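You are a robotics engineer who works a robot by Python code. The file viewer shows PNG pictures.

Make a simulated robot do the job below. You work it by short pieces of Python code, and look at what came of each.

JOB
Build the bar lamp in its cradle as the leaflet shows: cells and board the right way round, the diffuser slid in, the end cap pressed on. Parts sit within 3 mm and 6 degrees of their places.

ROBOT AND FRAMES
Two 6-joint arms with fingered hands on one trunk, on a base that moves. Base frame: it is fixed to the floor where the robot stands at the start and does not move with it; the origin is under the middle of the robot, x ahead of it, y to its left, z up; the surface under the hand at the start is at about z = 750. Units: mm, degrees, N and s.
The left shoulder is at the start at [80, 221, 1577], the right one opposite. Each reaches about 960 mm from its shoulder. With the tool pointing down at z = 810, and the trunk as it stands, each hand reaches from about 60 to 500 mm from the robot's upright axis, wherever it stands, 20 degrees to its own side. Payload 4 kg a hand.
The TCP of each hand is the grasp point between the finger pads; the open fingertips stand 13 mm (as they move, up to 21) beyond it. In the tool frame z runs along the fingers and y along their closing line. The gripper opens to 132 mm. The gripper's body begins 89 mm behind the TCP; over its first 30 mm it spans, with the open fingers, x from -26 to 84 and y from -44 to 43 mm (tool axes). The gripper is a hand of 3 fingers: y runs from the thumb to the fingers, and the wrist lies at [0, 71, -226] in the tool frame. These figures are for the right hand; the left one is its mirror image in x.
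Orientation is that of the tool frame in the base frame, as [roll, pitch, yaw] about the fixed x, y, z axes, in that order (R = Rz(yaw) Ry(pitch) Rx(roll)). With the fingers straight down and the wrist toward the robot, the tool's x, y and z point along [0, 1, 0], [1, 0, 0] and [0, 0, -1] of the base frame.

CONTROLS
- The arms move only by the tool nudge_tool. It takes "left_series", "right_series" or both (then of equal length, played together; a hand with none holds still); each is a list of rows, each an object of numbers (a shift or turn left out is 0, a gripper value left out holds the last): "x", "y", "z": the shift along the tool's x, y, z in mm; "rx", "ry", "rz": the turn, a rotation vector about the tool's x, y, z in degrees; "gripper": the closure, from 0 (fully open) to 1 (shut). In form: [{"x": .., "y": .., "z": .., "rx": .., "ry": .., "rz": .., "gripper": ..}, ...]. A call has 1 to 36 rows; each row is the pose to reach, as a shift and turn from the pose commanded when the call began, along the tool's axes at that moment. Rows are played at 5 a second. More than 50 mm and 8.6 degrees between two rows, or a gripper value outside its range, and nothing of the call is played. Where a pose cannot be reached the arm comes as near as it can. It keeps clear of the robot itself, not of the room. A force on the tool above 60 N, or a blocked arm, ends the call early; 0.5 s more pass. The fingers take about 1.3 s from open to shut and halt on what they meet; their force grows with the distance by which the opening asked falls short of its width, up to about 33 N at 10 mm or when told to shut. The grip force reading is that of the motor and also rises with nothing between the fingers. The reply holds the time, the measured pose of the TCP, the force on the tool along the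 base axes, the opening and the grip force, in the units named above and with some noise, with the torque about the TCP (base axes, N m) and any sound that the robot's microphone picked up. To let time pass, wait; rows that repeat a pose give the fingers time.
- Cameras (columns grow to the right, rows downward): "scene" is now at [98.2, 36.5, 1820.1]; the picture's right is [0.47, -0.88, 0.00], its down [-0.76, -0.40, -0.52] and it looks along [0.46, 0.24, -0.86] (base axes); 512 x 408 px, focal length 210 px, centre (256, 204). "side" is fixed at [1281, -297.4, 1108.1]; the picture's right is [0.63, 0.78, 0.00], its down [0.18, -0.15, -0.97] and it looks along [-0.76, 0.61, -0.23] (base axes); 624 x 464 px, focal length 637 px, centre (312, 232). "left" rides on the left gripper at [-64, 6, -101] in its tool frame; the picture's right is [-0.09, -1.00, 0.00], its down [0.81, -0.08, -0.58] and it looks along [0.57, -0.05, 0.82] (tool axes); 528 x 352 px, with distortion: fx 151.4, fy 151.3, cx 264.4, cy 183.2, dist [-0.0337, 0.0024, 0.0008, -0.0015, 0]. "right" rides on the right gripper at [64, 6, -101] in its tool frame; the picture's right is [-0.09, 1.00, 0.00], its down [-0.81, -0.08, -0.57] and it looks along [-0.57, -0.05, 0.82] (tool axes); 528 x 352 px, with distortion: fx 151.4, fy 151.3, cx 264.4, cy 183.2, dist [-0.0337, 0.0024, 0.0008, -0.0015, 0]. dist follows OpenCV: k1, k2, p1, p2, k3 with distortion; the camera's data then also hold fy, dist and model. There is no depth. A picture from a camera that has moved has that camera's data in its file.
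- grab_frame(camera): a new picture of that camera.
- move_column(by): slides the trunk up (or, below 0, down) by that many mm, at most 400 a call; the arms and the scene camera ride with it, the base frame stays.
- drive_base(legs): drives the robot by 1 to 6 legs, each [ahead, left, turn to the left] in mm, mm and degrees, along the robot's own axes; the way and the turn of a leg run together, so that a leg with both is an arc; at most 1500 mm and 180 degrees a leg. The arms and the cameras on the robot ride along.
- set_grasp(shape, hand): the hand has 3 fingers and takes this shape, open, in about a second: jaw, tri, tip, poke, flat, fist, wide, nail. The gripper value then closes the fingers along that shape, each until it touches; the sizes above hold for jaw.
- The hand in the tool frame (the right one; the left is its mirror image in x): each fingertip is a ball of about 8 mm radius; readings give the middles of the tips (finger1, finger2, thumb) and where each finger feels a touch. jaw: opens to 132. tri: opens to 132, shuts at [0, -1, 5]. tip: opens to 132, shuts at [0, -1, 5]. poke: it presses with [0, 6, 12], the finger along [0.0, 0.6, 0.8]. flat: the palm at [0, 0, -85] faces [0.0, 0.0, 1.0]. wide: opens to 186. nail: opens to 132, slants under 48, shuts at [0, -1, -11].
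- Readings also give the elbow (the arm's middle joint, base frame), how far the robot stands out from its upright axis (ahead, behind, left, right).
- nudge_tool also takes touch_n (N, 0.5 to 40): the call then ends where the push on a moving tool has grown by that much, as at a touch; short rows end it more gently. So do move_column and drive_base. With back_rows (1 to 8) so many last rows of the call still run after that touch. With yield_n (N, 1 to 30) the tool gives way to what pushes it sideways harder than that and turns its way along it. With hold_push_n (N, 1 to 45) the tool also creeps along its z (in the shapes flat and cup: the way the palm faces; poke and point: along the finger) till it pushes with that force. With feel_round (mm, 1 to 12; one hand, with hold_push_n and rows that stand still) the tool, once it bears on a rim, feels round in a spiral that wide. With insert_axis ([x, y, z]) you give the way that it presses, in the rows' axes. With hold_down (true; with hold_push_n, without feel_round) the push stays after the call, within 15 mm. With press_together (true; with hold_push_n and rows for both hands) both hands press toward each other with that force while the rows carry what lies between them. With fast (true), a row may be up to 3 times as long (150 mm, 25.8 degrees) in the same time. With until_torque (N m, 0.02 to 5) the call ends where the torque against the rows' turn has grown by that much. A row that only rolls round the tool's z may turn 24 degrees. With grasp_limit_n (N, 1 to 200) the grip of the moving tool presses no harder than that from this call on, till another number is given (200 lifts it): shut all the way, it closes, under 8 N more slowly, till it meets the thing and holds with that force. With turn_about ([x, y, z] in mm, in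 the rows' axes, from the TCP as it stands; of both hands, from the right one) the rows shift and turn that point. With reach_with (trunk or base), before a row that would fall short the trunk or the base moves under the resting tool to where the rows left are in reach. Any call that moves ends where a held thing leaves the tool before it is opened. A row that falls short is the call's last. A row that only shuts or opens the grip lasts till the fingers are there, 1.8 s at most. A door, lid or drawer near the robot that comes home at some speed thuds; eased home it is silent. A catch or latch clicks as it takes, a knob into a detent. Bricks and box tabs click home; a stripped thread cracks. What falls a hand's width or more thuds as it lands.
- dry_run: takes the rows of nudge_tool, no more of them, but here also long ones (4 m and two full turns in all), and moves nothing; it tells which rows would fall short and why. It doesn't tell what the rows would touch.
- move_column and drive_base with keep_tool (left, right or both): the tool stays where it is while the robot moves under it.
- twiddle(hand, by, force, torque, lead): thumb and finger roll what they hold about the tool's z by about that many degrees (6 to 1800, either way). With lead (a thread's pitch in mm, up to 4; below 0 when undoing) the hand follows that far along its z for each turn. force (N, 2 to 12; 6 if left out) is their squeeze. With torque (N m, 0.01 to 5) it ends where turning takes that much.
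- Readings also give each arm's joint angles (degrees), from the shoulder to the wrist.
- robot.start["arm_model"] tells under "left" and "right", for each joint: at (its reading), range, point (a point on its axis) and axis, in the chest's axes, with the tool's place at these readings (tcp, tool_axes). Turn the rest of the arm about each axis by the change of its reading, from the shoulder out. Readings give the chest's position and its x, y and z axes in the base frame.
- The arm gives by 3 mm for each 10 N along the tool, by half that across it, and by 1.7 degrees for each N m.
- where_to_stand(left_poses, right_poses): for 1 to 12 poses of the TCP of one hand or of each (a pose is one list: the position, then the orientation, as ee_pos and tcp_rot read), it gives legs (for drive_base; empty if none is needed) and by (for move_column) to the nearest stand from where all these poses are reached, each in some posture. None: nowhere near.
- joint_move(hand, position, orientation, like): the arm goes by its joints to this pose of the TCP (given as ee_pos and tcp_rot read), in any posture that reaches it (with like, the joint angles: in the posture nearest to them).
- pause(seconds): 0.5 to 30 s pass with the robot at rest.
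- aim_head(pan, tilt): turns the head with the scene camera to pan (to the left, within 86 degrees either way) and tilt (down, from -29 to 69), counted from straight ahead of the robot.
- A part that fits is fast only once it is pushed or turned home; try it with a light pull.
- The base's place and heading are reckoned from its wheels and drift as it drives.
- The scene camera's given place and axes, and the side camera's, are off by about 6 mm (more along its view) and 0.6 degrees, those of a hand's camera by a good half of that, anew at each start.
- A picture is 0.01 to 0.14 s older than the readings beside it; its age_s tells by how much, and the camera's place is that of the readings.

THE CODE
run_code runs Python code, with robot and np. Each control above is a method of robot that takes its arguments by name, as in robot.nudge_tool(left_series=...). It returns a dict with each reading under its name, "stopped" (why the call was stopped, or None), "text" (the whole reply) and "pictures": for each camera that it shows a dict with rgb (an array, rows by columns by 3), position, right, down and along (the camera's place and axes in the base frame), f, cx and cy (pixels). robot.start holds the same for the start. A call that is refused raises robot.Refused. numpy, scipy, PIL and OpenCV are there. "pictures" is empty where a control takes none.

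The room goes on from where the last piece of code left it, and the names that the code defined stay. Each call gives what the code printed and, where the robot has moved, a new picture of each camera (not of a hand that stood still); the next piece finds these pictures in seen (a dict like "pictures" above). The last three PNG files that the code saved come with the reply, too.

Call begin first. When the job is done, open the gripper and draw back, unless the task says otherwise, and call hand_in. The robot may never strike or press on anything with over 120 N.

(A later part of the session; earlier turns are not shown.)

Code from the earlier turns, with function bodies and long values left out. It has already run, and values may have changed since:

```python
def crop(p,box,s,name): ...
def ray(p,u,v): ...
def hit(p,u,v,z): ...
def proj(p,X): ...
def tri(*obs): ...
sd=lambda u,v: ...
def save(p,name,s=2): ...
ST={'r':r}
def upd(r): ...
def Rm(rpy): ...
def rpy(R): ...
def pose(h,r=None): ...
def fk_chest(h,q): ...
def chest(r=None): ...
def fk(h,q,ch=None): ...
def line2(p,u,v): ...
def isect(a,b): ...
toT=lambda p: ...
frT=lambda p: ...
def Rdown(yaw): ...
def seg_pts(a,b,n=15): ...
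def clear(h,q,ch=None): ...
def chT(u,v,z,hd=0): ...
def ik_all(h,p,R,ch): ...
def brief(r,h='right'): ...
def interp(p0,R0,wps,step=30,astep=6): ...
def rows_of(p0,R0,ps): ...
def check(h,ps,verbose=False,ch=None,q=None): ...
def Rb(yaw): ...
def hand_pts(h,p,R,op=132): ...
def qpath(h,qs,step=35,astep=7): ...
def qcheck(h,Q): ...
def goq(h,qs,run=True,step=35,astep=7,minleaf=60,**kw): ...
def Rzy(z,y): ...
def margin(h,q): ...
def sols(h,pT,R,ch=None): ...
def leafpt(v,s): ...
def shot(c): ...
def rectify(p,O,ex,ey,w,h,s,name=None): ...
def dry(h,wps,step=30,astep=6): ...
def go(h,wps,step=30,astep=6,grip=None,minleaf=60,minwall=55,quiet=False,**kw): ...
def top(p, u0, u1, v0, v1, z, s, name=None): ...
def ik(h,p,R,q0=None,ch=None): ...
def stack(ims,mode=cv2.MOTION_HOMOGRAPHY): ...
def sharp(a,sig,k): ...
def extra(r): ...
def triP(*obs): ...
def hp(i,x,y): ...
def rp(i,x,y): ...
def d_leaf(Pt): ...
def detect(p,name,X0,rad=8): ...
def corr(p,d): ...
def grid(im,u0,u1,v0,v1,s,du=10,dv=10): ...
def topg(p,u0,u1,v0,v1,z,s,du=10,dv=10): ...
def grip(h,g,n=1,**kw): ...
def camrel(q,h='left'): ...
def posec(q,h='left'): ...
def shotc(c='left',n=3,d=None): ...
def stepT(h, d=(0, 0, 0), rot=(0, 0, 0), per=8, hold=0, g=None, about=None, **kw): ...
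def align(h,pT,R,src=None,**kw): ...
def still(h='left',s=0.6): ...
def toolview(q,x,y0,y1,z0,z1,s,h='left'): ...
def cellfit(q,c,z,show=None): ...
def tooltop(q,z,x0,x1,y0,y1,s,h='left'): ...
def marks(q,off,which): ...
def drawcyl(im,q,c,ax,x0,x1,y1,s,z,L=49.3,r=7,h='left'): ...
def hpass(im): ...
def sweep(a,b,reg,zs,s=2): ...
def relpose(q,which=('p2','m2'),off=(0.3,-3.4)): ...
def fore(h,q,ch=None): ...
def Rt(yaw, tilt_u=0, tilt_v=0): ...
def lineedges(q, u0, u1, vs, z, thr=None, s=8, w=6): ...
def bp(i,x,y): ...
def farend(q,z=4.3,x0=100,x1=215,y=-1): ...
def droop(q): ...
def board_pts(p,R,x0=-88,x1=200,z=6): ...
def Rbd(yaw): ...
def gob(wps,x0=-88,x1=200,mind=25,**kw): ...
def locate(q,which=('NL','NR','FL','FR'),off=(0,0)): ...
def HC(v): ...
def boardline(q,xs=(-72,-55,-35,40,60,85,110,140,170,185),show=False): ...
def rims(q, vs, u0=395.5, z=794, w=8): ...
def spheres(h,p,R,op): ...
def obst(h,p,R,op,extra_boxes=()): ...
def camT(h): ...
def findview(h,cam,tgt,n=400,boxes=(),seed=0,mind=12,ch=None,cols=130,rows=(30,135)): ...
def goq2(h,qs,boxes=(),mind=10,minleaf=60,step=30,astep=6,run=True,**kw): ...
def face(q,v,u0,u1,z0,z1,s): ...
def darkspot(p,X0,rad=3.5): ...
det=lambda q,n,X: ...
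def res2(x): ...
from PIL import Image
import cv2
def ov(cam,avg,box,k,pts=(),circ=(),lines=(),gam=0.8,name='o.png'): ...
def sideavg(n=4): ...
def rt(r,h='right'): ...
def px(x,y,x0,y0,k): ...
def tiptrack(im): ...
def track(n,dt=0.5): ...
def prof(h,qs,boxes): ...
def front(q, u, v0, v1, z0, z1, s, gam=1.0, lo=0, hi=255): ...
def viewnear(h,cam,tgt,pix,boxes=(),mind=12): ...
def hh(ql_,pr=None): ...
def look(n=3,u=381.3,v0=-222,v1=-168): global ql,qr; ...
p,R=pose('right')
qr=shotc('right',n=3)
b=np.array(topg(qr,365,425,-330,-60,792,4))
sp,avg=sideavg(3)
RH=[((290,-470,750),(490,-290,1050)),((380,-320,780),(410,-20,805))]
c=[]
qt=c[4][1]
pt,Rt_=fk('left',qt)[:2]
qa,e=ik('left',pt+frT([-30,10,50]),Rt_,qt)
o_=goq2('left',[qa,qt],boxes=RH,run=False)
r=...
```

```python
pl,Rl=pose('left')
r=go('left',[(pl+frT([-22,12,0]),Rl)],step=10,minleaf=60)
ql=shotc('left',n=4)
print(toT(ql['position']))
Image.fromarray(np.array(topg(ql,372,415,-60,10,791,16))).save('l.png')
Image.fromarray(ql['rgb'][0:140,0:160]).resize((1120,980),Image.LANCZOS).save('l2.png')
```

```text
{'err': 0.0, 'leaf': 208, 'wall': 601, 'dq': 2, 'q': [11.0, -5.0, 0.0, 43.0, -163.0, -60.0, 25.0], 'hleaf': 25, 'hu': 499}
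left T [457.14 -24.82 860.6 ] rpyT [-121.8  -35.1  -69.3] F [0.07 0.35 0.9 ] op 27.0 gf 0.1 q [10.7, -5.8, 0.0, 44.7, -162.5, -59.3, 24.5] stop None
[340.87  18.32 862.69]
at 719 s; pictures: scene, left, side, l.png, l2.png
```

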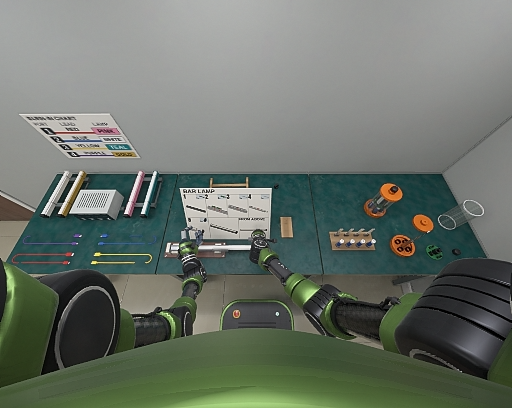

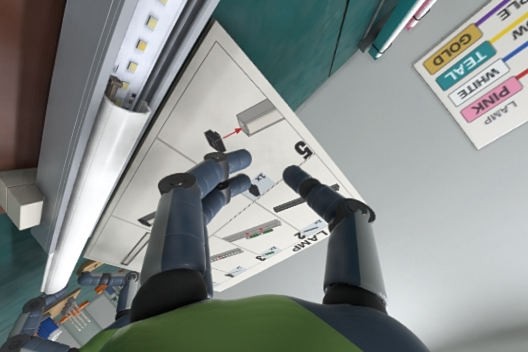

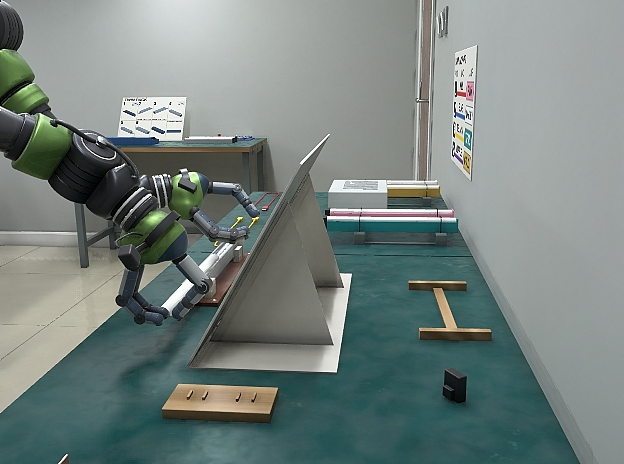

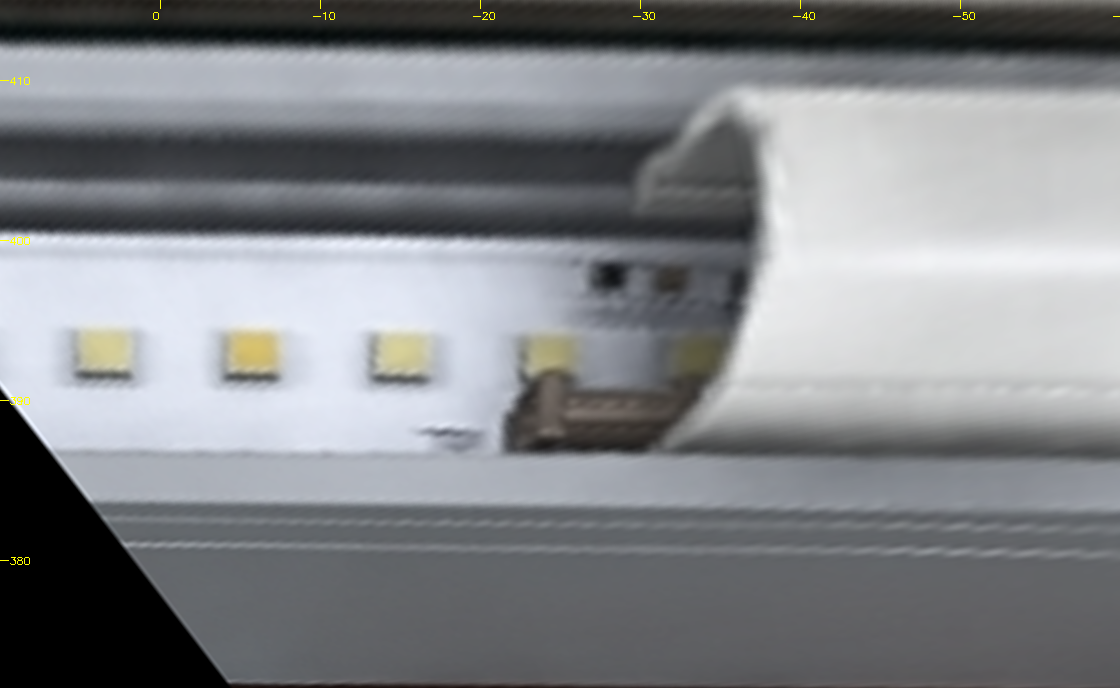

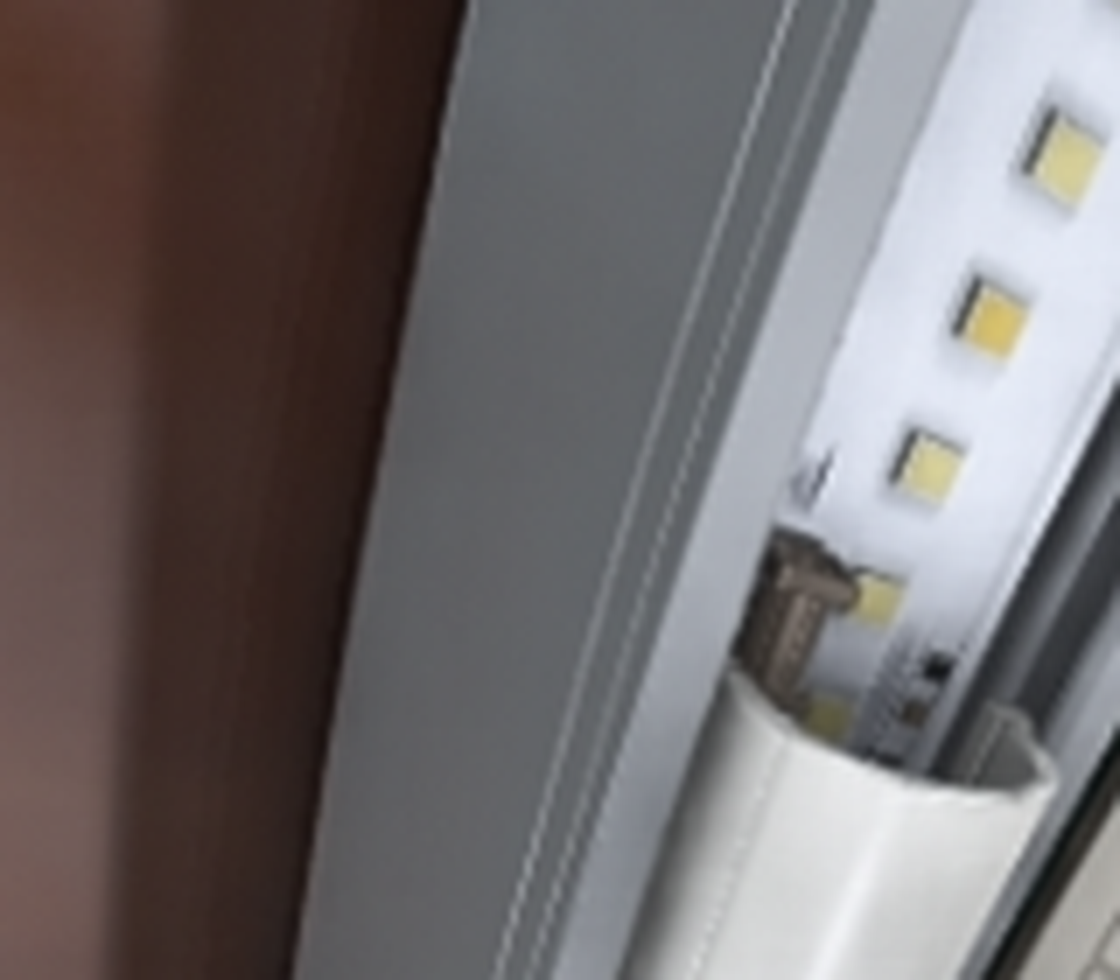

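```python
def endv(q):
    a=top(q,403.0,405.0,-45,60,791,8) if False else rectify(q,np.array([399.,40,791]),np.array([0,-1.,0]),np.array([-1.,0,0]),90,3,8)
    return a
strips=[]
for i in range(4):
    r=stepT('right',(0,1.0,0),per=0.5,hold=3,touch_n=5)
    F=toT(r.get('right_mean force',r['right_ft_force']))
    print(i,np.round(toT(r['right_ee_pos']),1),np.round(F,1),r['stopped'])
    ql=shotc('left',n=1); strips.append(np.array(topg(ql,386,412,-45,-10,791,10)))
    if r['stopped'] or abs(F[1])>8: break
Image.fromarray(np.hstack(strips)).save('l.png')
```

```text
> left_mean force: [-0.05, 0.11, -0.08]
  > right_mean force: [0.31, -0.28, -0.04]
0 [ 410.3 -337.1  789.6] [ 0.  -0.4 -0. ] None
  > left_mean force: [0.03, -0.04, -0.07]
  > right_mean force: [0.37, -0.25, -0.33]
1 [ 409.9 -336.8  789.9] [ 0.1 -0.4 -0.3] None
  > left_mean force: [0.08, -0.09, -0.24]
  > right_mean force: [0.29, -0.02, 0.1]
2 [ 410.4 -333.3  789.6] [ 0.2 -0.2  0.1] None
  > left_mean force: [0.21, 0.04, -0.29]
  > right_mean force: [0.2, 0.12, 0.05]
3 [ 411.1 -333.3  788.9] [ 0.2 -0.1  0. ] None
at 726 s; pictures: scene, side, l.png
```

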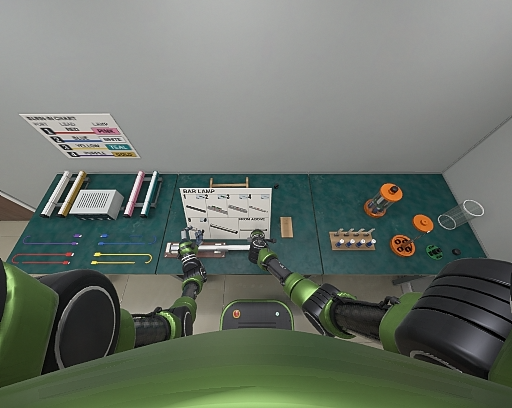

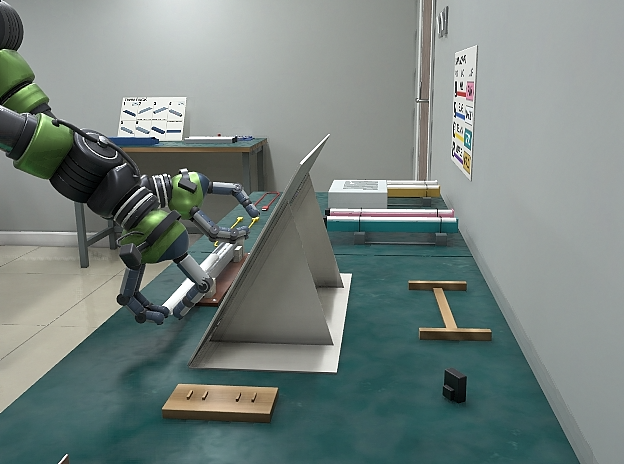

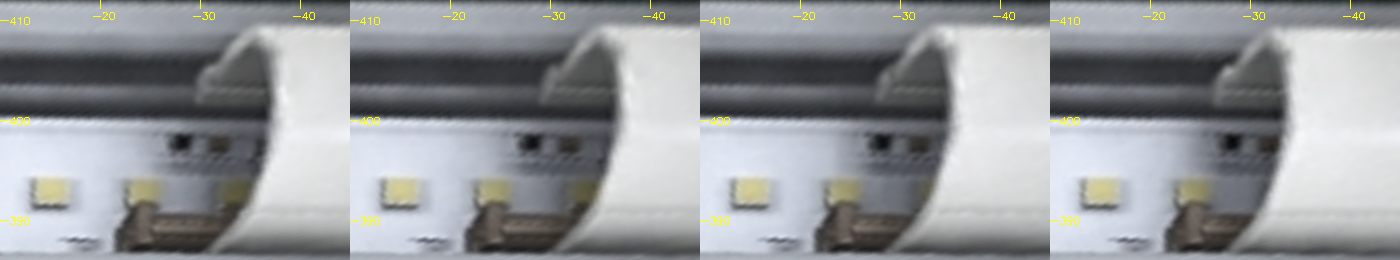

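```python
p,R=pose('right')
qq,e=ik('right',p+frT([0,135,2]),R); print(np.round(qq),e, hh(ST['r']['left_joint angles'],(p+frT([0,135,2]),R)))
for k in range(2):
    r=stepT('right',(0.0,57,0.8),per=1.9,hold=2,touch_n=5); rt(r)
    if r['stopped']: break
p,R=pose('right'); print([np.round(toT(p+R@np.array(t)),1) for t in r['right_fingertips']], r['right_joint angles'])
```

```text
[-53.  32.   0.  12. -77. -37. -66.] 2.557428969302793 58.950137611079015
  > left_mean force: [0.09, -0.33, -0.28]
  > right_mean force: [-0.12, 0.5, 0.27]
  T [ 409.2 -276.1  789.7] rot [-172.1, -0.1, -44.2] op 10.0 gf 0.0 F [-0.12, 0.5, 0.27]
  tips [[12.8, 13.0, -10.0], [-11.8, 13.1, -11.7], [0.4, -14.4, -11.5]] touch None | stop None
  > left_mean force: [0.5, -0.09, -0.3]
  > right_mean force: [0.03, 0.22, -0.19]
  T [ 410.6 -218.4  789.5] rot [-172.1, -0.1, -44.2] op 10.0 gf 0.0 F [0.03, 0.22, -0.19]
  tips [[12.8, 13.0, -10.0], [-11.8, 13.1, -11.7], [0.4, -14.4, -11.5]] touch None | stop None
[array([ 396.5, -231.4,  797.6]), array([ 395.9, -206.8,  799.3]), array([ 423.3, -218.6,  802.9])] [-51.6, 20.9, 0.0, 32.4, -66.1, -38.8, -80.6]
at 740 s; pictures: scene, right, side
```

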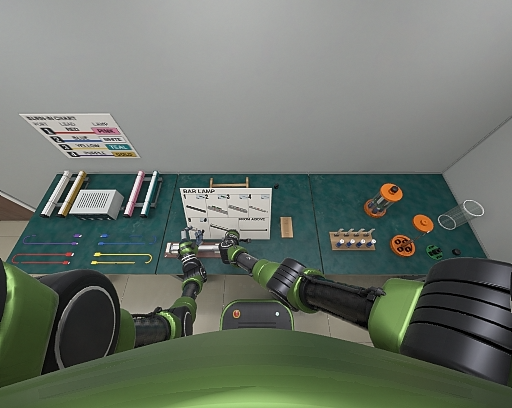

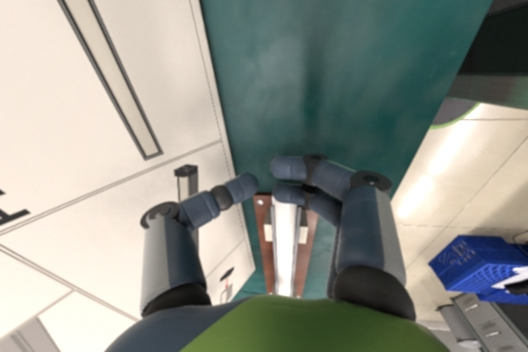

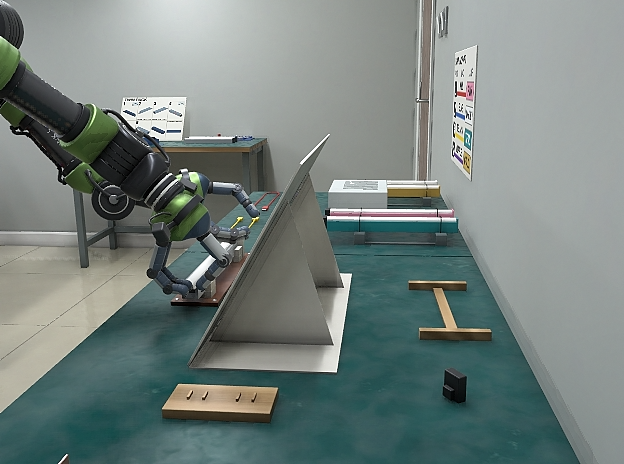

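```python
r=stepT('right',(0,-6,0),per=3)
r=robot.move_column(by=-30,keep_tool='both'); upd(r); rt(r); print(r['chest position'],r['right_joint angles'],r['left_joint angles'],np.round(toT(r['left_ee_pos'])))
p,R=pose('right'); b=toT(p+R@np.array([-12,13,-10.6])); print(b)
r=stepT('right',(395.6-b[0],2,799.6-b[2]),per=2,hold=1); 
r=stepT('right',(0,26,0),per=0.8,hold=2,touch_n=4); rt(r)
p,R=pose('right'); print([np.round(toT(p+R@np.array(t)),1) for t in r['right_fingertips']], r['right_joint angles'])
r=robot.pause(seconds=0.5); upd(r); rt(r)
```

```text
T [ 411.7 -226.4  791.7] rot [-172.1, -0.1, -44.2] op 10.0 gf 0.0 F [0.2, 0.1, 0.5]
  tips [[12.8, 13.0, -10.0], [-11.8, 13.1, -11.7], [0.4, -14.4, -11.5]] touch None | stop None
[208.6, -253.1, 1547.7] [-51.1, 13.9, 0.0, 49.5, -55.9, -43.3, -94.5] [10.6, -11.6, 0.0, 58.3, -160.7, -51.9, 21.4] [457. -25. 861.]
[ 397.18 -214.6   800.39]
  > right_touch: [-, [-17.0, 17.9, -9.9], -]
  > stopped in row 30 (right hand): the force on the tool changed by as much as was asked; the commanded pose now lies on the row's line, as far along as the tool got
  T [ 407.6 -203.2  789.6] rot [-172.1, -0.1, -44.1] op 8.9 gf 0.1 F [2.6, -1.4, 0.9]
  tips [[12.8, 13.0, -10.0], [-11.2, 12.7, -11.0], [0.4, -14.4, -11.5]] touch [None, [-17.0, 17.9, -9.9], None] | stop stopped in row 30 (right hand): the force on the tool changed by as much as was asked; the commanded pose now lies on the row's line, as far along as the tool got
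[array([ 393.6, -216.2,  797.7]), array([ 393.4, -192.2,  798.7]), array([ 420.3, -203.3,  803. ])] [-53.1, 17.5, 0.0, 43.9, -57.7, -43.7, -90.7]
  T [ 408.2 -203.3  789.2] rot [-172.1, 0.0, -44.1] op 9.6 gf 0.1 F [2.01, -1.9, 1.39]
  tips [[12.8, 13.0, -10.0], [-11.2, 12.7, -11.0], [0.4, -14.4, -11.5]] touch [None, [-16.6, 19.8, -10.2], None] | stop None
at 749 s; pictures: scene, right, side
```

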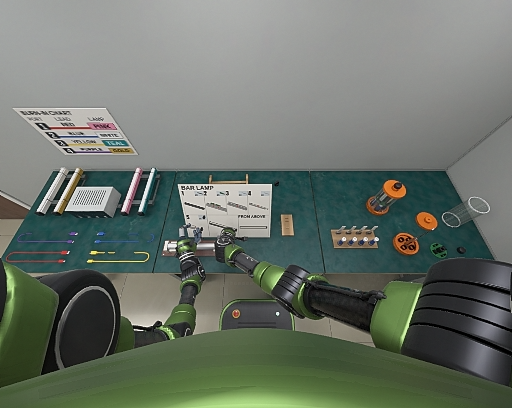

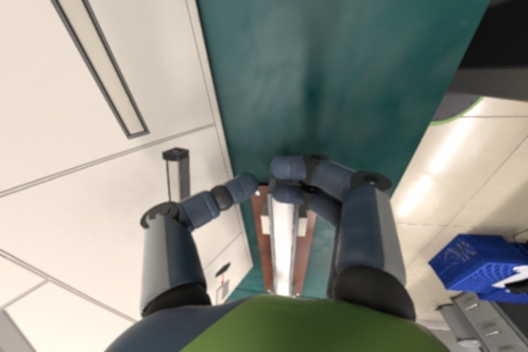

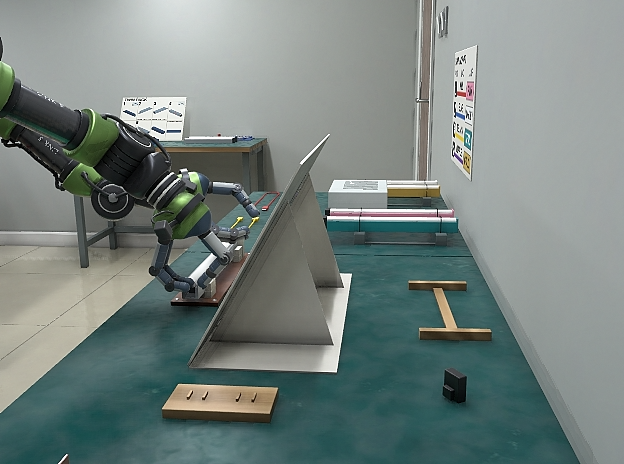

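```python
r=stepT('right',(0,-12,0),per=3); 
r=stepT('right',(0,0,25),per=8); 
p,R=pose('right')
r=go('right',[(frT([400,-140,840]),R)],step=20,run=False) if False else None
print(hh(ST['r']['left_joint angles'],(frT([400,-150,830]),R)))
# left camera: far end view options
RH=[((290,-300,750),(490,-180,1050)),((380,-186,780),(410,110,805))]
c=[]
for cam in ([350,95,850.],[385,90,870.]):
    f=findview('left',np.array(cam),(396,103,797),n=300,boxes=RH,cols=170,rows=(25,120),seed=3,mind=15)
    for x in f[:4]:
        print(cam,np.round(x[1]),np.round(toT(x[2])),'z',np.round(toT(x[3][:,2]),2),'o',round(x[4]),round(hh(x[1])))
        c.append(x)
print(ST['r']['left_joint angles'])
```

```text
21.32666670024834
[350, 95, 850.0] [  19.   -2.    0.   52. -132.  -47.    6.] [473. 105. 840.] z [ 0.78  0.32 -0.54] o 20 103
[350, 95, 850.0] [  16.    2.    0.   49. -112.  -58.   -1.] [466. 140. 846.] z [ 0.7   0.5  -0.52] o 27 84
[350, 95, 850.0] [  17.    0.    0.   50. -120.  -51.   -3.] [470. 121. 835.] z [ 0.71  0.41 -0.57] o 20 91
[350, 95, 850.0] [ 19.   1.   0.  57. -90. -53. -12.] [457. 156. 834.] z [ 0.63  0.45 -0.63] o 26 103
[385, 90, 870.0] [ 14.  12.   0.  45. -80. -56. -46.] [478. 135. 802.] z [ 0.3   0.39 -0.87] o 24 91
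[385, 90, 870.0] [ 37.  -2.   0.  68. -12. -54.  12.] [392. 199. 811.] z [ 0.53  0.61 -0.59] o 27 186
[385, 90, 870.0] [ 15.  10.   0.  49. -75. -51. -52.] [480. 124. 797.] z [ 0.31  0.3  -0.9 ] o 20 99
[385, 90, 870.0] [ 36.   2.   0.  65. -15. -61.  -5.] [412. 195. 809.] z [ 0.56  0.46 -0.69] o 30 203
[10.6, -11.5, 0.0, 58.0, -160.8, -52.1, 21.5]
at 752 s; pictures: scene, right, side
```

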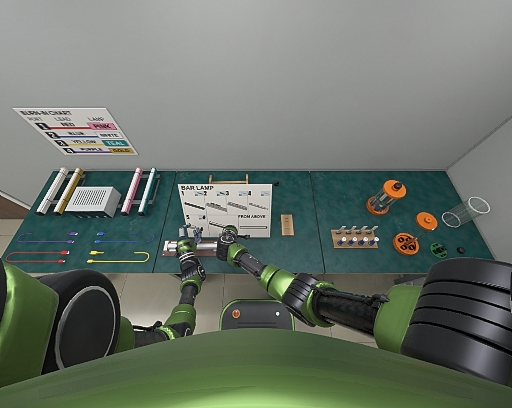

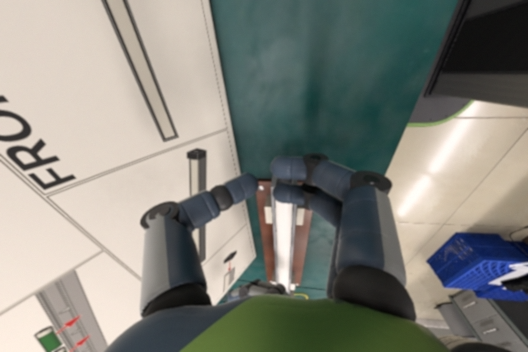

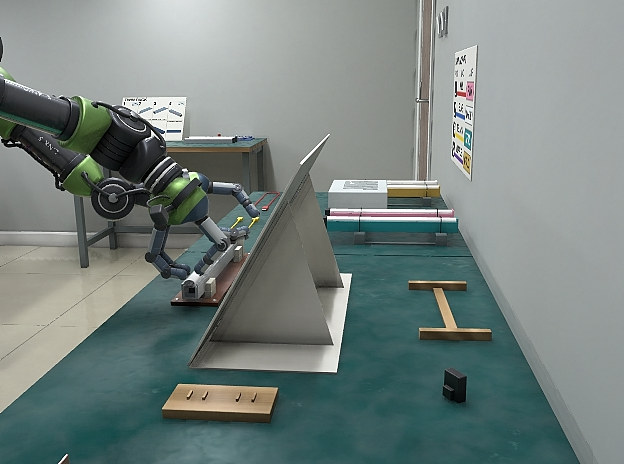

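```python
qt=c[0][1]; pt,Rt_=fk('left',qt)[:2]
pl,Rl=pose('left')
qa,e=ik('left',pl+frT([-5,0,30]),Rl); qb,e2=ik('left',pt+frT([-10,0,30]),Rt_,qt)
o_=goq2('left',[qa,qb,qt],boxes=RH,run=False)
if o_>10:
    r=goq2('left',[qa,qb,qt],boxes=RH,mind=10)
    ql=shotc('left',n=4); print(toT(ql['position']))
    a=np.array(topg(ql,372,425,70,130,797,14))
    p,R=pose('right')
    r=go('right',[(frT([405,-140,825]),R)],step=20)
    qr=shotc('right',n=4); print(toT(qr['position']))
    b=np.array(topg(qr,372,425,-215,-155,797,14))
    Image.fromarray(np.hstack([a,b])).save('l.png')
```

```text
n 10 obst 20 arm [183 572]
n 10 obst 20 arm [183 572]
left T [475.11 106.7  837.3 ] rpyT [-134.5  -40.3  -35.7] F [ 0.57  0.14 -0.7 ] op 27.0 gf 0.1 q [19.0, -2.0, 0.0, 51.7, -132.7, -47.3, 6.3] stop None
[351.27  95.86 846.52]
{'err': 0.0, 'leaf': 197, 'wall': 551, 'dq': 5, 'q': [-58.0, 25.0, 0.0, 38.0, -56.0, -49.0, -90.0], 'hleaf': 49, 'hu': 448}
right T [ 403.33 -139.02  826.1 ] rpyT [-172.1   -0.1  -89.2] F [-0.07 -1.06 -0.5 ] op 9.6 gf 0.0 q [-58.2, 24.2, 0.0, 40.4, -55.4, -49.3, -90.8] stop None
[ 384.69 -203.03  928.81]
at 757 s; pictures: scene, right, left, side, l.png
```

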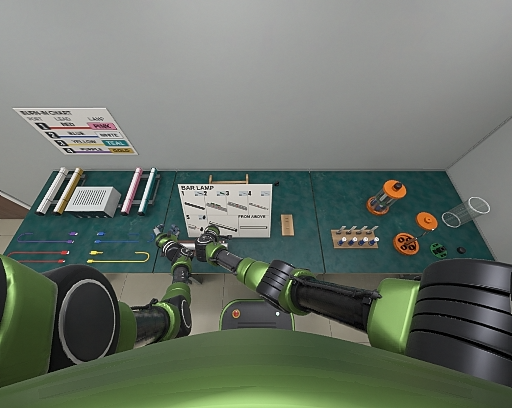

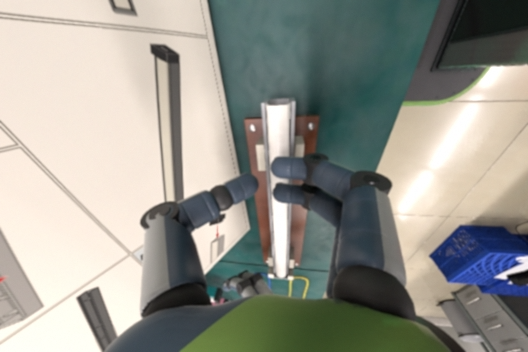

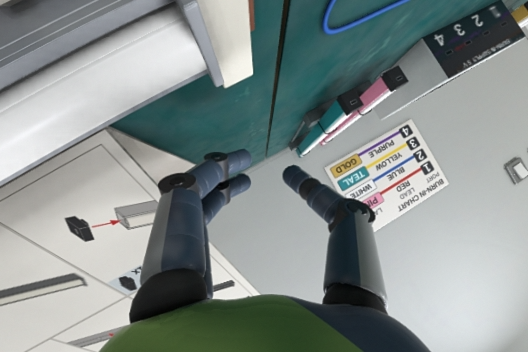

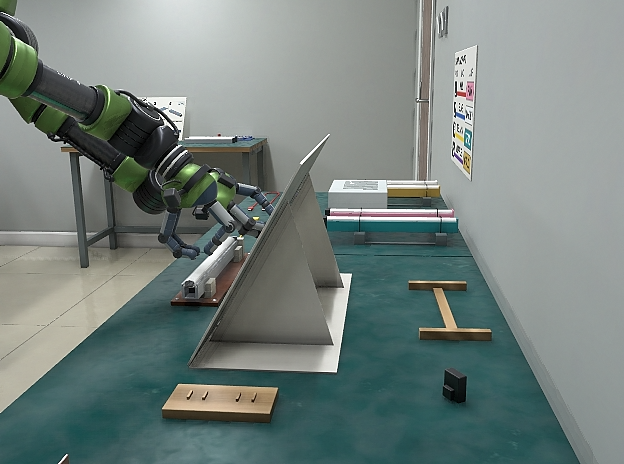

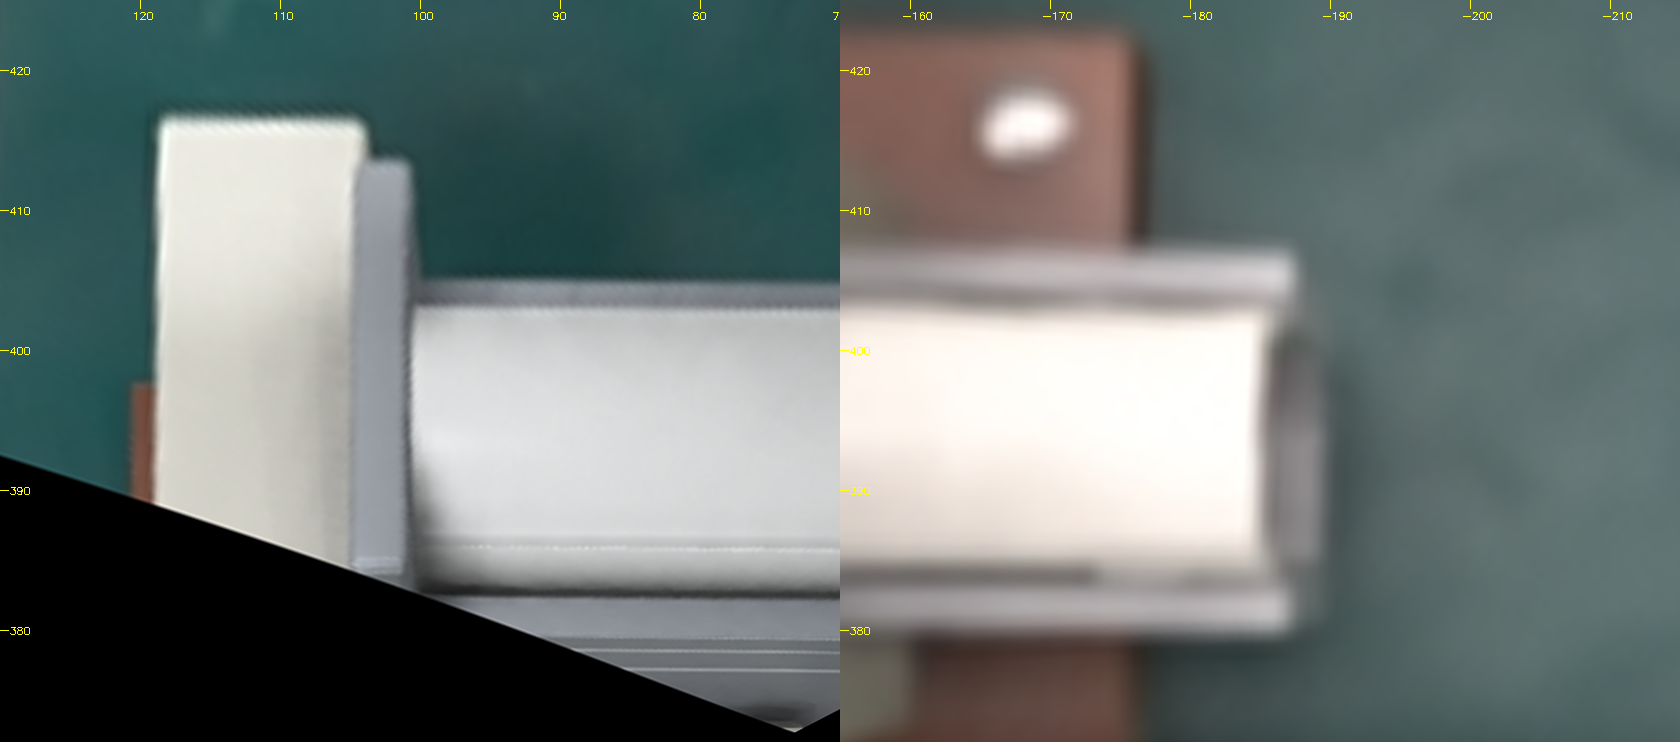

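```python
LB=[((380,-188,780),(410,110,805))]
pl,Rl=pose('left'); qa,e=ik('left',pl+frT([-15,0,60]),Rl)
qP=np.array([45,8,0,98,-25,-82,-88.])
r=goq2('left',[qa,np.array([25,0,0,90,-60,-75,-30.]),qP],boxes=LB,mind=10)
for bu,bv in ((60,-326),(130,-326),(200,-326),(200,-250)):
  for cz in (1350,1450):
    ch=chT(bu,bv,cz)
    for yaw in (209,119,-61):
        s=sols('right',[790,-440,780],Rt(yaw,0),ch)
        s=[x for x in s if x[3]>20 and x[1]>-20]
        print(bu,bv,cz,yaw,[(np.round(x).astype(int).tolist(),int(margin('right',x)),fore('right',x,ch)[0],int(clear('right',x,ch)[0])) for x in s[:2]])
```

```text
n 23 obst 30 arm [195 519]
left T [ 417.69  270.33 1023.  ] rpyT [165.4 -23.9  43. ] F [ 0.07  0.07 -0.4 ] op 27.0 gf 0.1 q [44.9, 8.0, 0.0, 98.2, -25.1, -82.3, -87.9] stop None
60 -326 1350 209 [([-7, 37, 0, 48, -161, 49, -30], 2, 91, 91), ([-7, 37, 0, 48, 19, -49, 150], 21, 91, 91)]
60 -326 1350 119 []
60 -326 1350 -61 []
60 -326 1450 209 []
60 -326 1450 119 []
60 -326 1450 -61 []
130 -326 1350 209 [([-8, 23, 0, 71, -164, 57, -25], 0, 93, 93), ([-8, 23, 0, 71, 16, -57, 155], 17, 93, 93)]
130 -326 1350 119 [([-17, 32, 0, 57, -40, -81, -98], 33, 27, 27), ([-17, 32, 0, 57, 140, 81, 82], 23, 27, 27)]
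130 -326 1350 -61 [([-4, 44, 0, 35, -144, 97, -116], 17, 129, 130), ([-4, 44, 0, 35, 36, -97, 64], 17, 129, 129)]
130 -326 1450 209 [([-8, 27, 0, 48, -158, 39, -34], 5, 97, 97), ([-8, 27, 0, 48, 22, -39, 146], 25, 97, 97)]
130 -326 1450 119 []
130 -326 1450 -61 []
200 -326 1350 209 [([-9, 11, 0, 88, 14, -61, 157], 14, 96, 96)]
200 -326 1350 119 [([-19, 19, 0, 76, -39, -88, -101], 26, 33, 33), ([-19, 19, 0, 76, 141, 88, 79], 23, 33, 33)]
200 -326 1350 -61 [([-5, 27, 0, 65, -142, 107, -108], 8, 121, 121), ([-5, 27, 0, 65, 38, -107, 72], 8, 121, 121)]
200 -326 1450 209 [([-9, 13, 0, 68, -162, 45, -29], 2, 96, 96), ([-9, 13, 0, 68, 18, -45, 151], 20, 96, 96)]
200 -326 1450 119 [([-19, 23, 0, 54, -41, -74, -89], 40, 49, 49), ([-19, 23, 0, 54, 139, 74, 91], 25, 49, 49)]
200 -326 1450 -61 [([-5, 33, 0, 37, -144, 89, -121], 19, 146, 146), ([-5, 33, 0, 37, 36, -89, 59], 25, 146, 146)]
200 -250 1350 209 [([1, 10, 0, 89, -160, 65, -33], 4, 75, 75), ([1, 10, 0, 89, 20, -65, 147], 24, 75, 75)]
200 -250 1350 119 [([-11, 16, 0, 81, -38, -84, -109], 30, 11, 11), ([-11, 16, 0, 81, 142, 84, 71], 21, 11, 11)]
200 -250 1350 -61 [([3, 27, 0, 65, -144, 112, -115], 3, 91, 91), ([3, 27, 0, 65, 36, -112, 65], 3, 91, 91)]
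200 -250 1450 209 [([1, 12, 0, 70, -155, 49, -41], 8, 77, 78), ([1, 12, 0, 70, 25, -49, 139], 32, 77, 77)]
200 -250 1450 119 [([-11, 19, 0, 60, -41, -70, -97], 44, 34, 35), ([-11, 19, 0, 60, 139, 70, 83], 24, 34, 35)]
200 -250 1450 -61 [([3, 33, 0, 37, -147, 94, -127], 16, 126, 126), ([3, 33, 0, 37, 33, -94, 53], 21, 126, 126)]
at 763 s; pictures: scene, left, side
```

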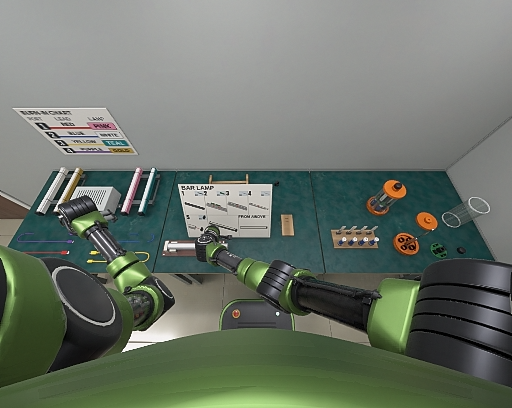

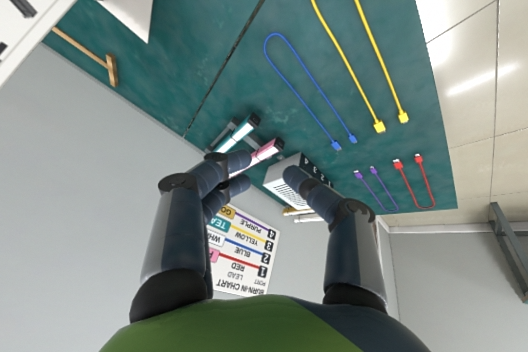

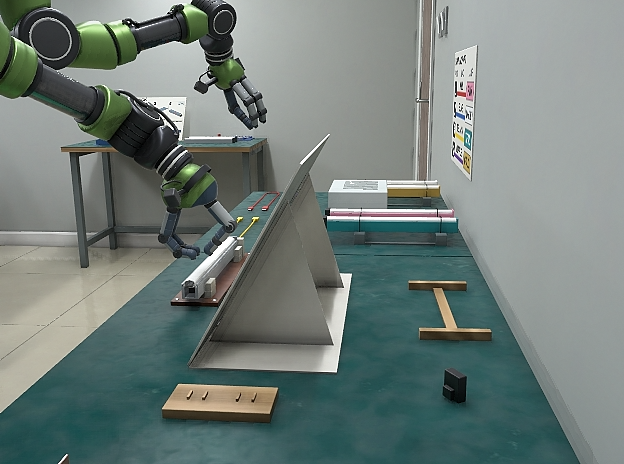

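```python
r=go('right',[(frT([385,-160,880]),Rt(181,0)),(frT([380,-420,900]),Rt(170,0))],step=35); 
crops=[]
for sh in ('tip','tri','jaw'):
    r=robot.set_grasp(shape=sh,hand='right'); upd(r)
    for g in (0.7,0.8,0.92):
        r=robot.nudge_tool(right_series=[{'gripper':g}]); upd(r); print(sh,g,r['right_opening'],r['right_fingertips'])
        if g==0.8: crops.append(shot('right')['rgb'][100:300,140:400])
Image.fromarray(np.hstack(crops)).resize((1560,400),Image.LANCZOS).save('r.png')
```

```text
{'err': 0.0, 'leaf': 218, 'wall': 551, 'dq': 13, 'q': [-28.0, -12.0, 0.0, 100.0, -28.0, -58.0, -134.0], 'hleaf': 79, 'hu': 437}
right T [ 378.02 -422.    900.5 ] rpyT [-180.     0.2 -100. ] F [ 0.21  0.21 -0.2 ] op 9.6 gf 0.1 q [-28.1, -12.5, 0.0, 100.9, -27.6, -57.8, -133.7] stop None
tip 0.7 39.3 [[12.1, 26.9, 5.1], [-11.7, 27.8, 5.7], [0.2, -27.7, 3.8]]
tip 0.8 26.5 [[12.0, 20.7, 4.6], [-12.2, 21.5, 5.3], [-0.5, -22.1, 3.8]]
tip 0.92 10.0 [[12.5, 12.0, 5.7], [-12.3, 11.7, 4.8], [0.2, -12.7, 3.7]]
tri 0.7 38.7 [[12.2, 28.1, 4.2], [-12.0, 27.9, 4.3], [0.7, -27.5, 4.4]]
tri 0.8 25.2 [[12.4, 21.4, 5.6], [-12.1, 21.4, 5.9], [0.2, -20.9, 4.8]]
tri 0.92 13.0 [[11.6, 13.3, 4.8], [-11.9, 13.1, 4.8], [-0.1, -13.9, 3.6]]
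jaw 0.7 39.6 [[12.6, 27.4, 5.2], [-11.6, 28.5, 5.0], [0.0, -28.8, 3.9]]
jaw 0.8 26.7 [[12.7, 21.8, 5.9], [-11.8, 21.6, 4.9], [-0.5, -21.9, 4.4]]
jaw 0.92 11.1 [[11.8, 12.2, 4.2], [-11.7, 13.4, 4.5], [-0.1, -14.2, 3.7]]
at 782 s; pictures: scene, right, side, r.png
```

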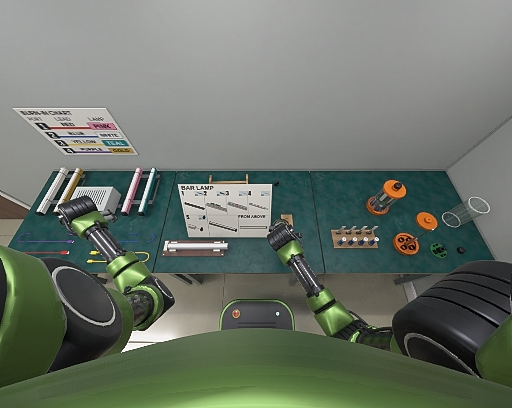

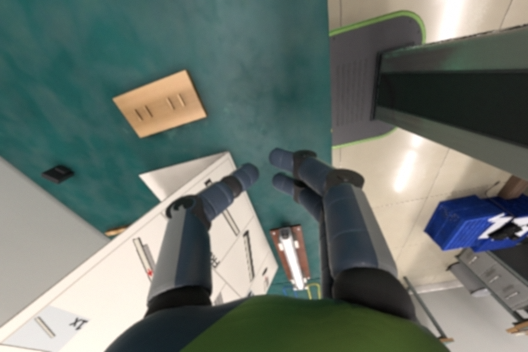

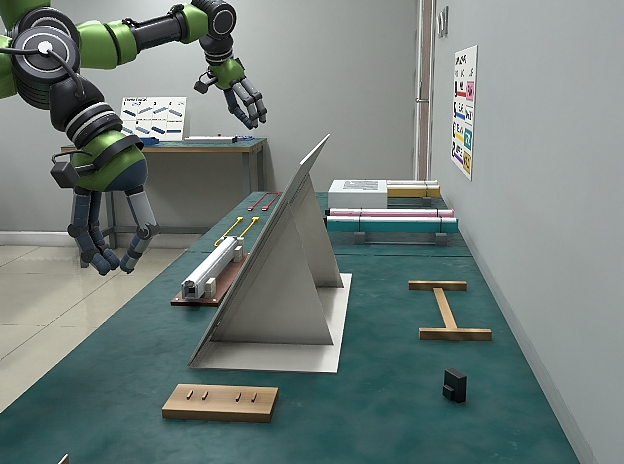

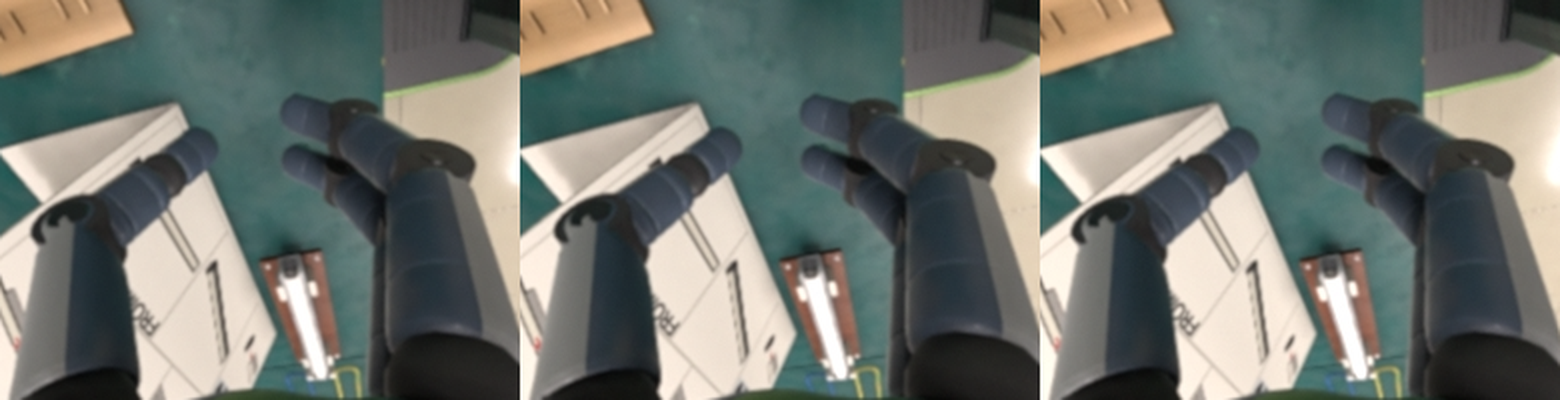

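```python
r=robot.nudge_tool(right_series=[{'gripper':0.72}]); upd(r)
r=go('right',[(frT([380,-540,960]),Rt(150,0))],step=35)
r=robot.drive_base(legs=[[0,20,0],[225,0,0]]); upd(r); rt(r)
print(toT(np.r_[r['robot x, y, heading'][:2],0]), r['robot x, y, heading'],r['chest position'],r['right_joint angles'], toT(r['left_ee_pos']))
for tgt,yaw in (([790,-470,900],150),([790,-445,830],135),([790,-445,810],135),([790,-440,772],135),([790,-440,772],104)):
  for cz in (1547,1510,1480):
    b=toT(np.r_[r['robot x, y, heading'][:2],0]); ch=chT(b[0],b[1],cz)
    qq,e=ik('right',frT(tgt),Rt(yaw,0),r['right_joint angles'],ch); print(tgt,yaw,cz,np.round(qq),round(e,1),fore('right',qq,ch))
```

```text
{'err': 0.0, 'leaf': 256, 'wall': 552, 'dq': 5, 'q': [-10.0, -16.0, 0.0, 113.0, -26.0, -67.0, -137.0], 'hleaf': 112, 'hu': 433}
right T [ 382.47 -540.58  959.9 ] rpyT [ 179.6   -0.2 -119.9] F [ 0.42  0.57 -0.7 ] op 37.0 gf 0.1 q [-9.3, -15.5, 0.0, 113.7, -25.8, -67.5, -137.9] stop None
  T [ 604.6 -522.1  961. ] rot [179.9, 0.0, -75.0] op 37.0 gf 0.0 F [0.0, -0.9, 0.3]
  tips [[12.5, 27.5, 4.7], [-11.9, 25.9, 5.2], [-0.2, -26.3, 4.4]] touch None | stop None
[ 187.81 -309.15    0.  ] [351.4, -85.8, 44.7] [351.9, -83.2, 1546.6] [-9.4, -15.7, 0.0, 113.8, -25.8, -67.3, -137.7] [ 641.63  286.24 1023.6 ]
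[790, -470, 900] 150 1547 [ -12.   15.    0.   70.  -31.  -57. -128.] 0.0 (142, 87)
[790, -470, 900] 150 1510 [ -12.   14.    0.   77.  -29.  -62. -132.] 0.0 (132, 105)
[790, -470, 900] 150 1480 [ -12.   14.    0.   82.  -28.  -67. -134.] 0.0 (123, 117)
[790, -445, 830] 135 1547 [-16.  24.   0.  43. -44. -54. -97.] 0.0 (102, 99)
[790, -445, 830] 135 1510 [ -16.   21.    0.   56.  -40.  -61. -104.] 0.0 (87, 111)
[790, -445, 830] 135 1480 [ -16.   19.    0.   64.  -38.  -66. -108.] 0.0 (76, 117)
[790, -445, 810] 135 1547 [-16.  28.   0.  33. -47. -50. -91.] 0.0 (96, 99)
[790, -445, 810] 135 1510 [ -16.   22.    0.   49.  -42.  -58. -101.] 0.0 (78, 111)
[790, -445, 810] 135 1480 [ -16.   20.    0.   59.  -39.  -63. -106.] 0.0 (66, 117)
[790, -440, 772] 135 1547 [-16.  36.   0.  12. -58. -41. -76.] 15.6 (87, 87)
[790, -440, 772] 135 1510 [-16.  29.   0.  31. -48. -50. -90.] 0.0 (68, 117)
[790, -440, 772] 135 1480 [-16.  24.   0.  46. -43. -56. -98.] 0.0 (51, 128)
[790, -440, 772] 104 1547 [-17.  37.   0.  12. -47. -59. -58.] 36.8 (103, 87)
[790, -440, 772] 104 1510 [-17.  40.   0.  12. -46. -62. -61.] 13.8 (103, 117)
[790, -440, 772] 104 1480 [-17.  36.   0.  25. -43. -70. -68.] 0.0 (85, 146)
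at 787 s; pictures: scene, right, left, side
```

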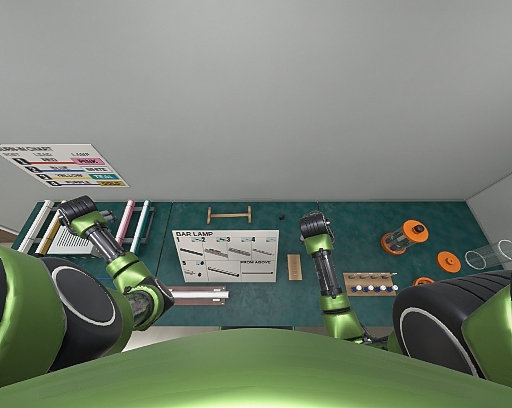

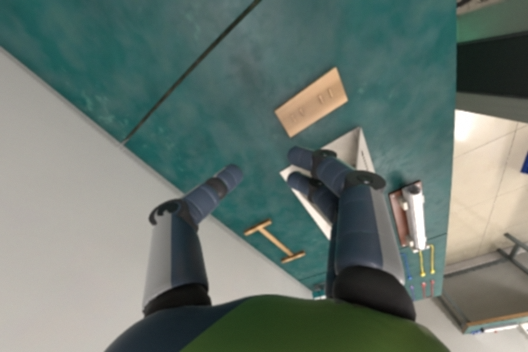

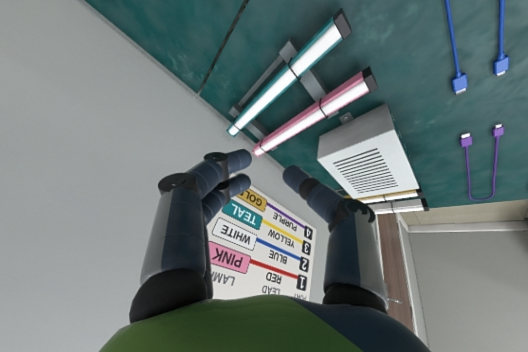

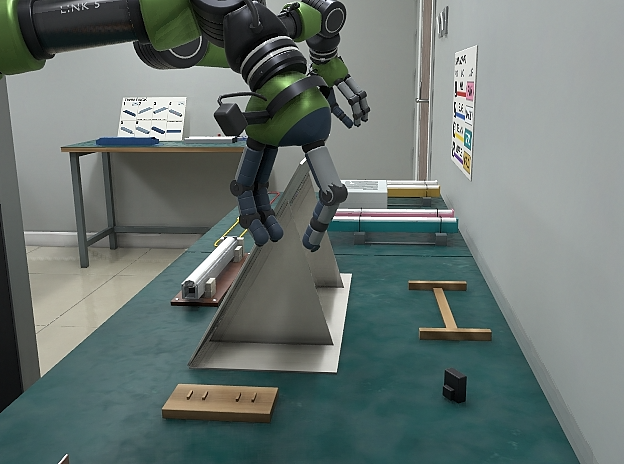

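```python
r=go('right',[(frT([720,-520,930]),Rt(150,0)),(frT([790,-470,880]),Rt(150,0))],step=30,minwall=40)
c1=shotc('right',n=4)
r=robot.move_column(by=-25); upd(r)
r=go('right',[(frT([812,-425,815]),Rt(135,0))],step=15,minwall=40,minleaf=70,touch_n=4); rt(r)
print(fore('right',r['right_joint angles']),r['chest position'])
c2=shotc('right',n=5)
def capcrop(q,P,w=30,k=14):
    x,y=proj(q,frT(P))[0]; x=int(x);y=int(y); a=q['rgb'][max(y-w,0):y+w,x-w:x+w]
    print('crop origin',x-w,max(y-w,0))
    return (np.clip(cv2.resize(a.astype(np.float32),None,fx=k,fy=k,interpolation=cv2.INTER_CUBIC)/255,0,1)**0.55*255).astype(np.uint8)
Image.fromarray(np.hstack([capcrop(c1,[790,-440,767],30,12),capcrop(c2,[790,-440,767],30,12)])).save('c.png')
print(toT(c1['position']),toT(c2['position']))
```

```text
{'err': 0.0, 'leaf': 130, 'wall': 142, 'dq': 8, 'q': [-12.0, 17.0, 0.0, 64.0, -32.0, -53.0, -125.0], 'hleaf': 79, 'hu': 843}
right T [ 792.74 -469.31  878.2 ] rpyT [ 179.8   -0.1 -120. ] F [-0.71  0.28 -0.9 ] op 37.0 gf 0.0 q [-12.2, 16.1, 0.0, 64.7, -32.0, -53.5, -125.3] stop None
{'err': 0.0, 'leaf': 100, 'wall': 116, 'dq': 10, 'q': [-18.0, 32.0, 0.0, 31.0, -46.0, -52.0, -92.0], 'hleaf': 137, 'hu': 863}
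right T [ 812.75 -423.7   815.4 ] rpyT [ 179.9   -0.2 -135. ] F [ 0.78 -0.35 -0.7 ] op 37.0 gf 0.1 q [-18.2, 30.1, 0.0, 35.7, -44.6, -54.4, -94.2] stop None
  T [ 812.7 -423.7  815.4] rot [179.9, -0.2, -90.0] op 37.0 gf 0.1 F [0.8, 0.3, -0.7]
  tips [[12.5, 27.5, 4.7], [-11.9, 25.9, 5.2], [-0.2, -26.3, 4.4]] touch None | stop None
(101, 117) [352.4, -82.4, 1522.1]
crop origin 246 119
crop origin 236 93
[ 755.21 -524.07  982.73] [ 764.29 -464.99  921.13]
at 795 s; pictures: scene, right, left, side, c.png
```

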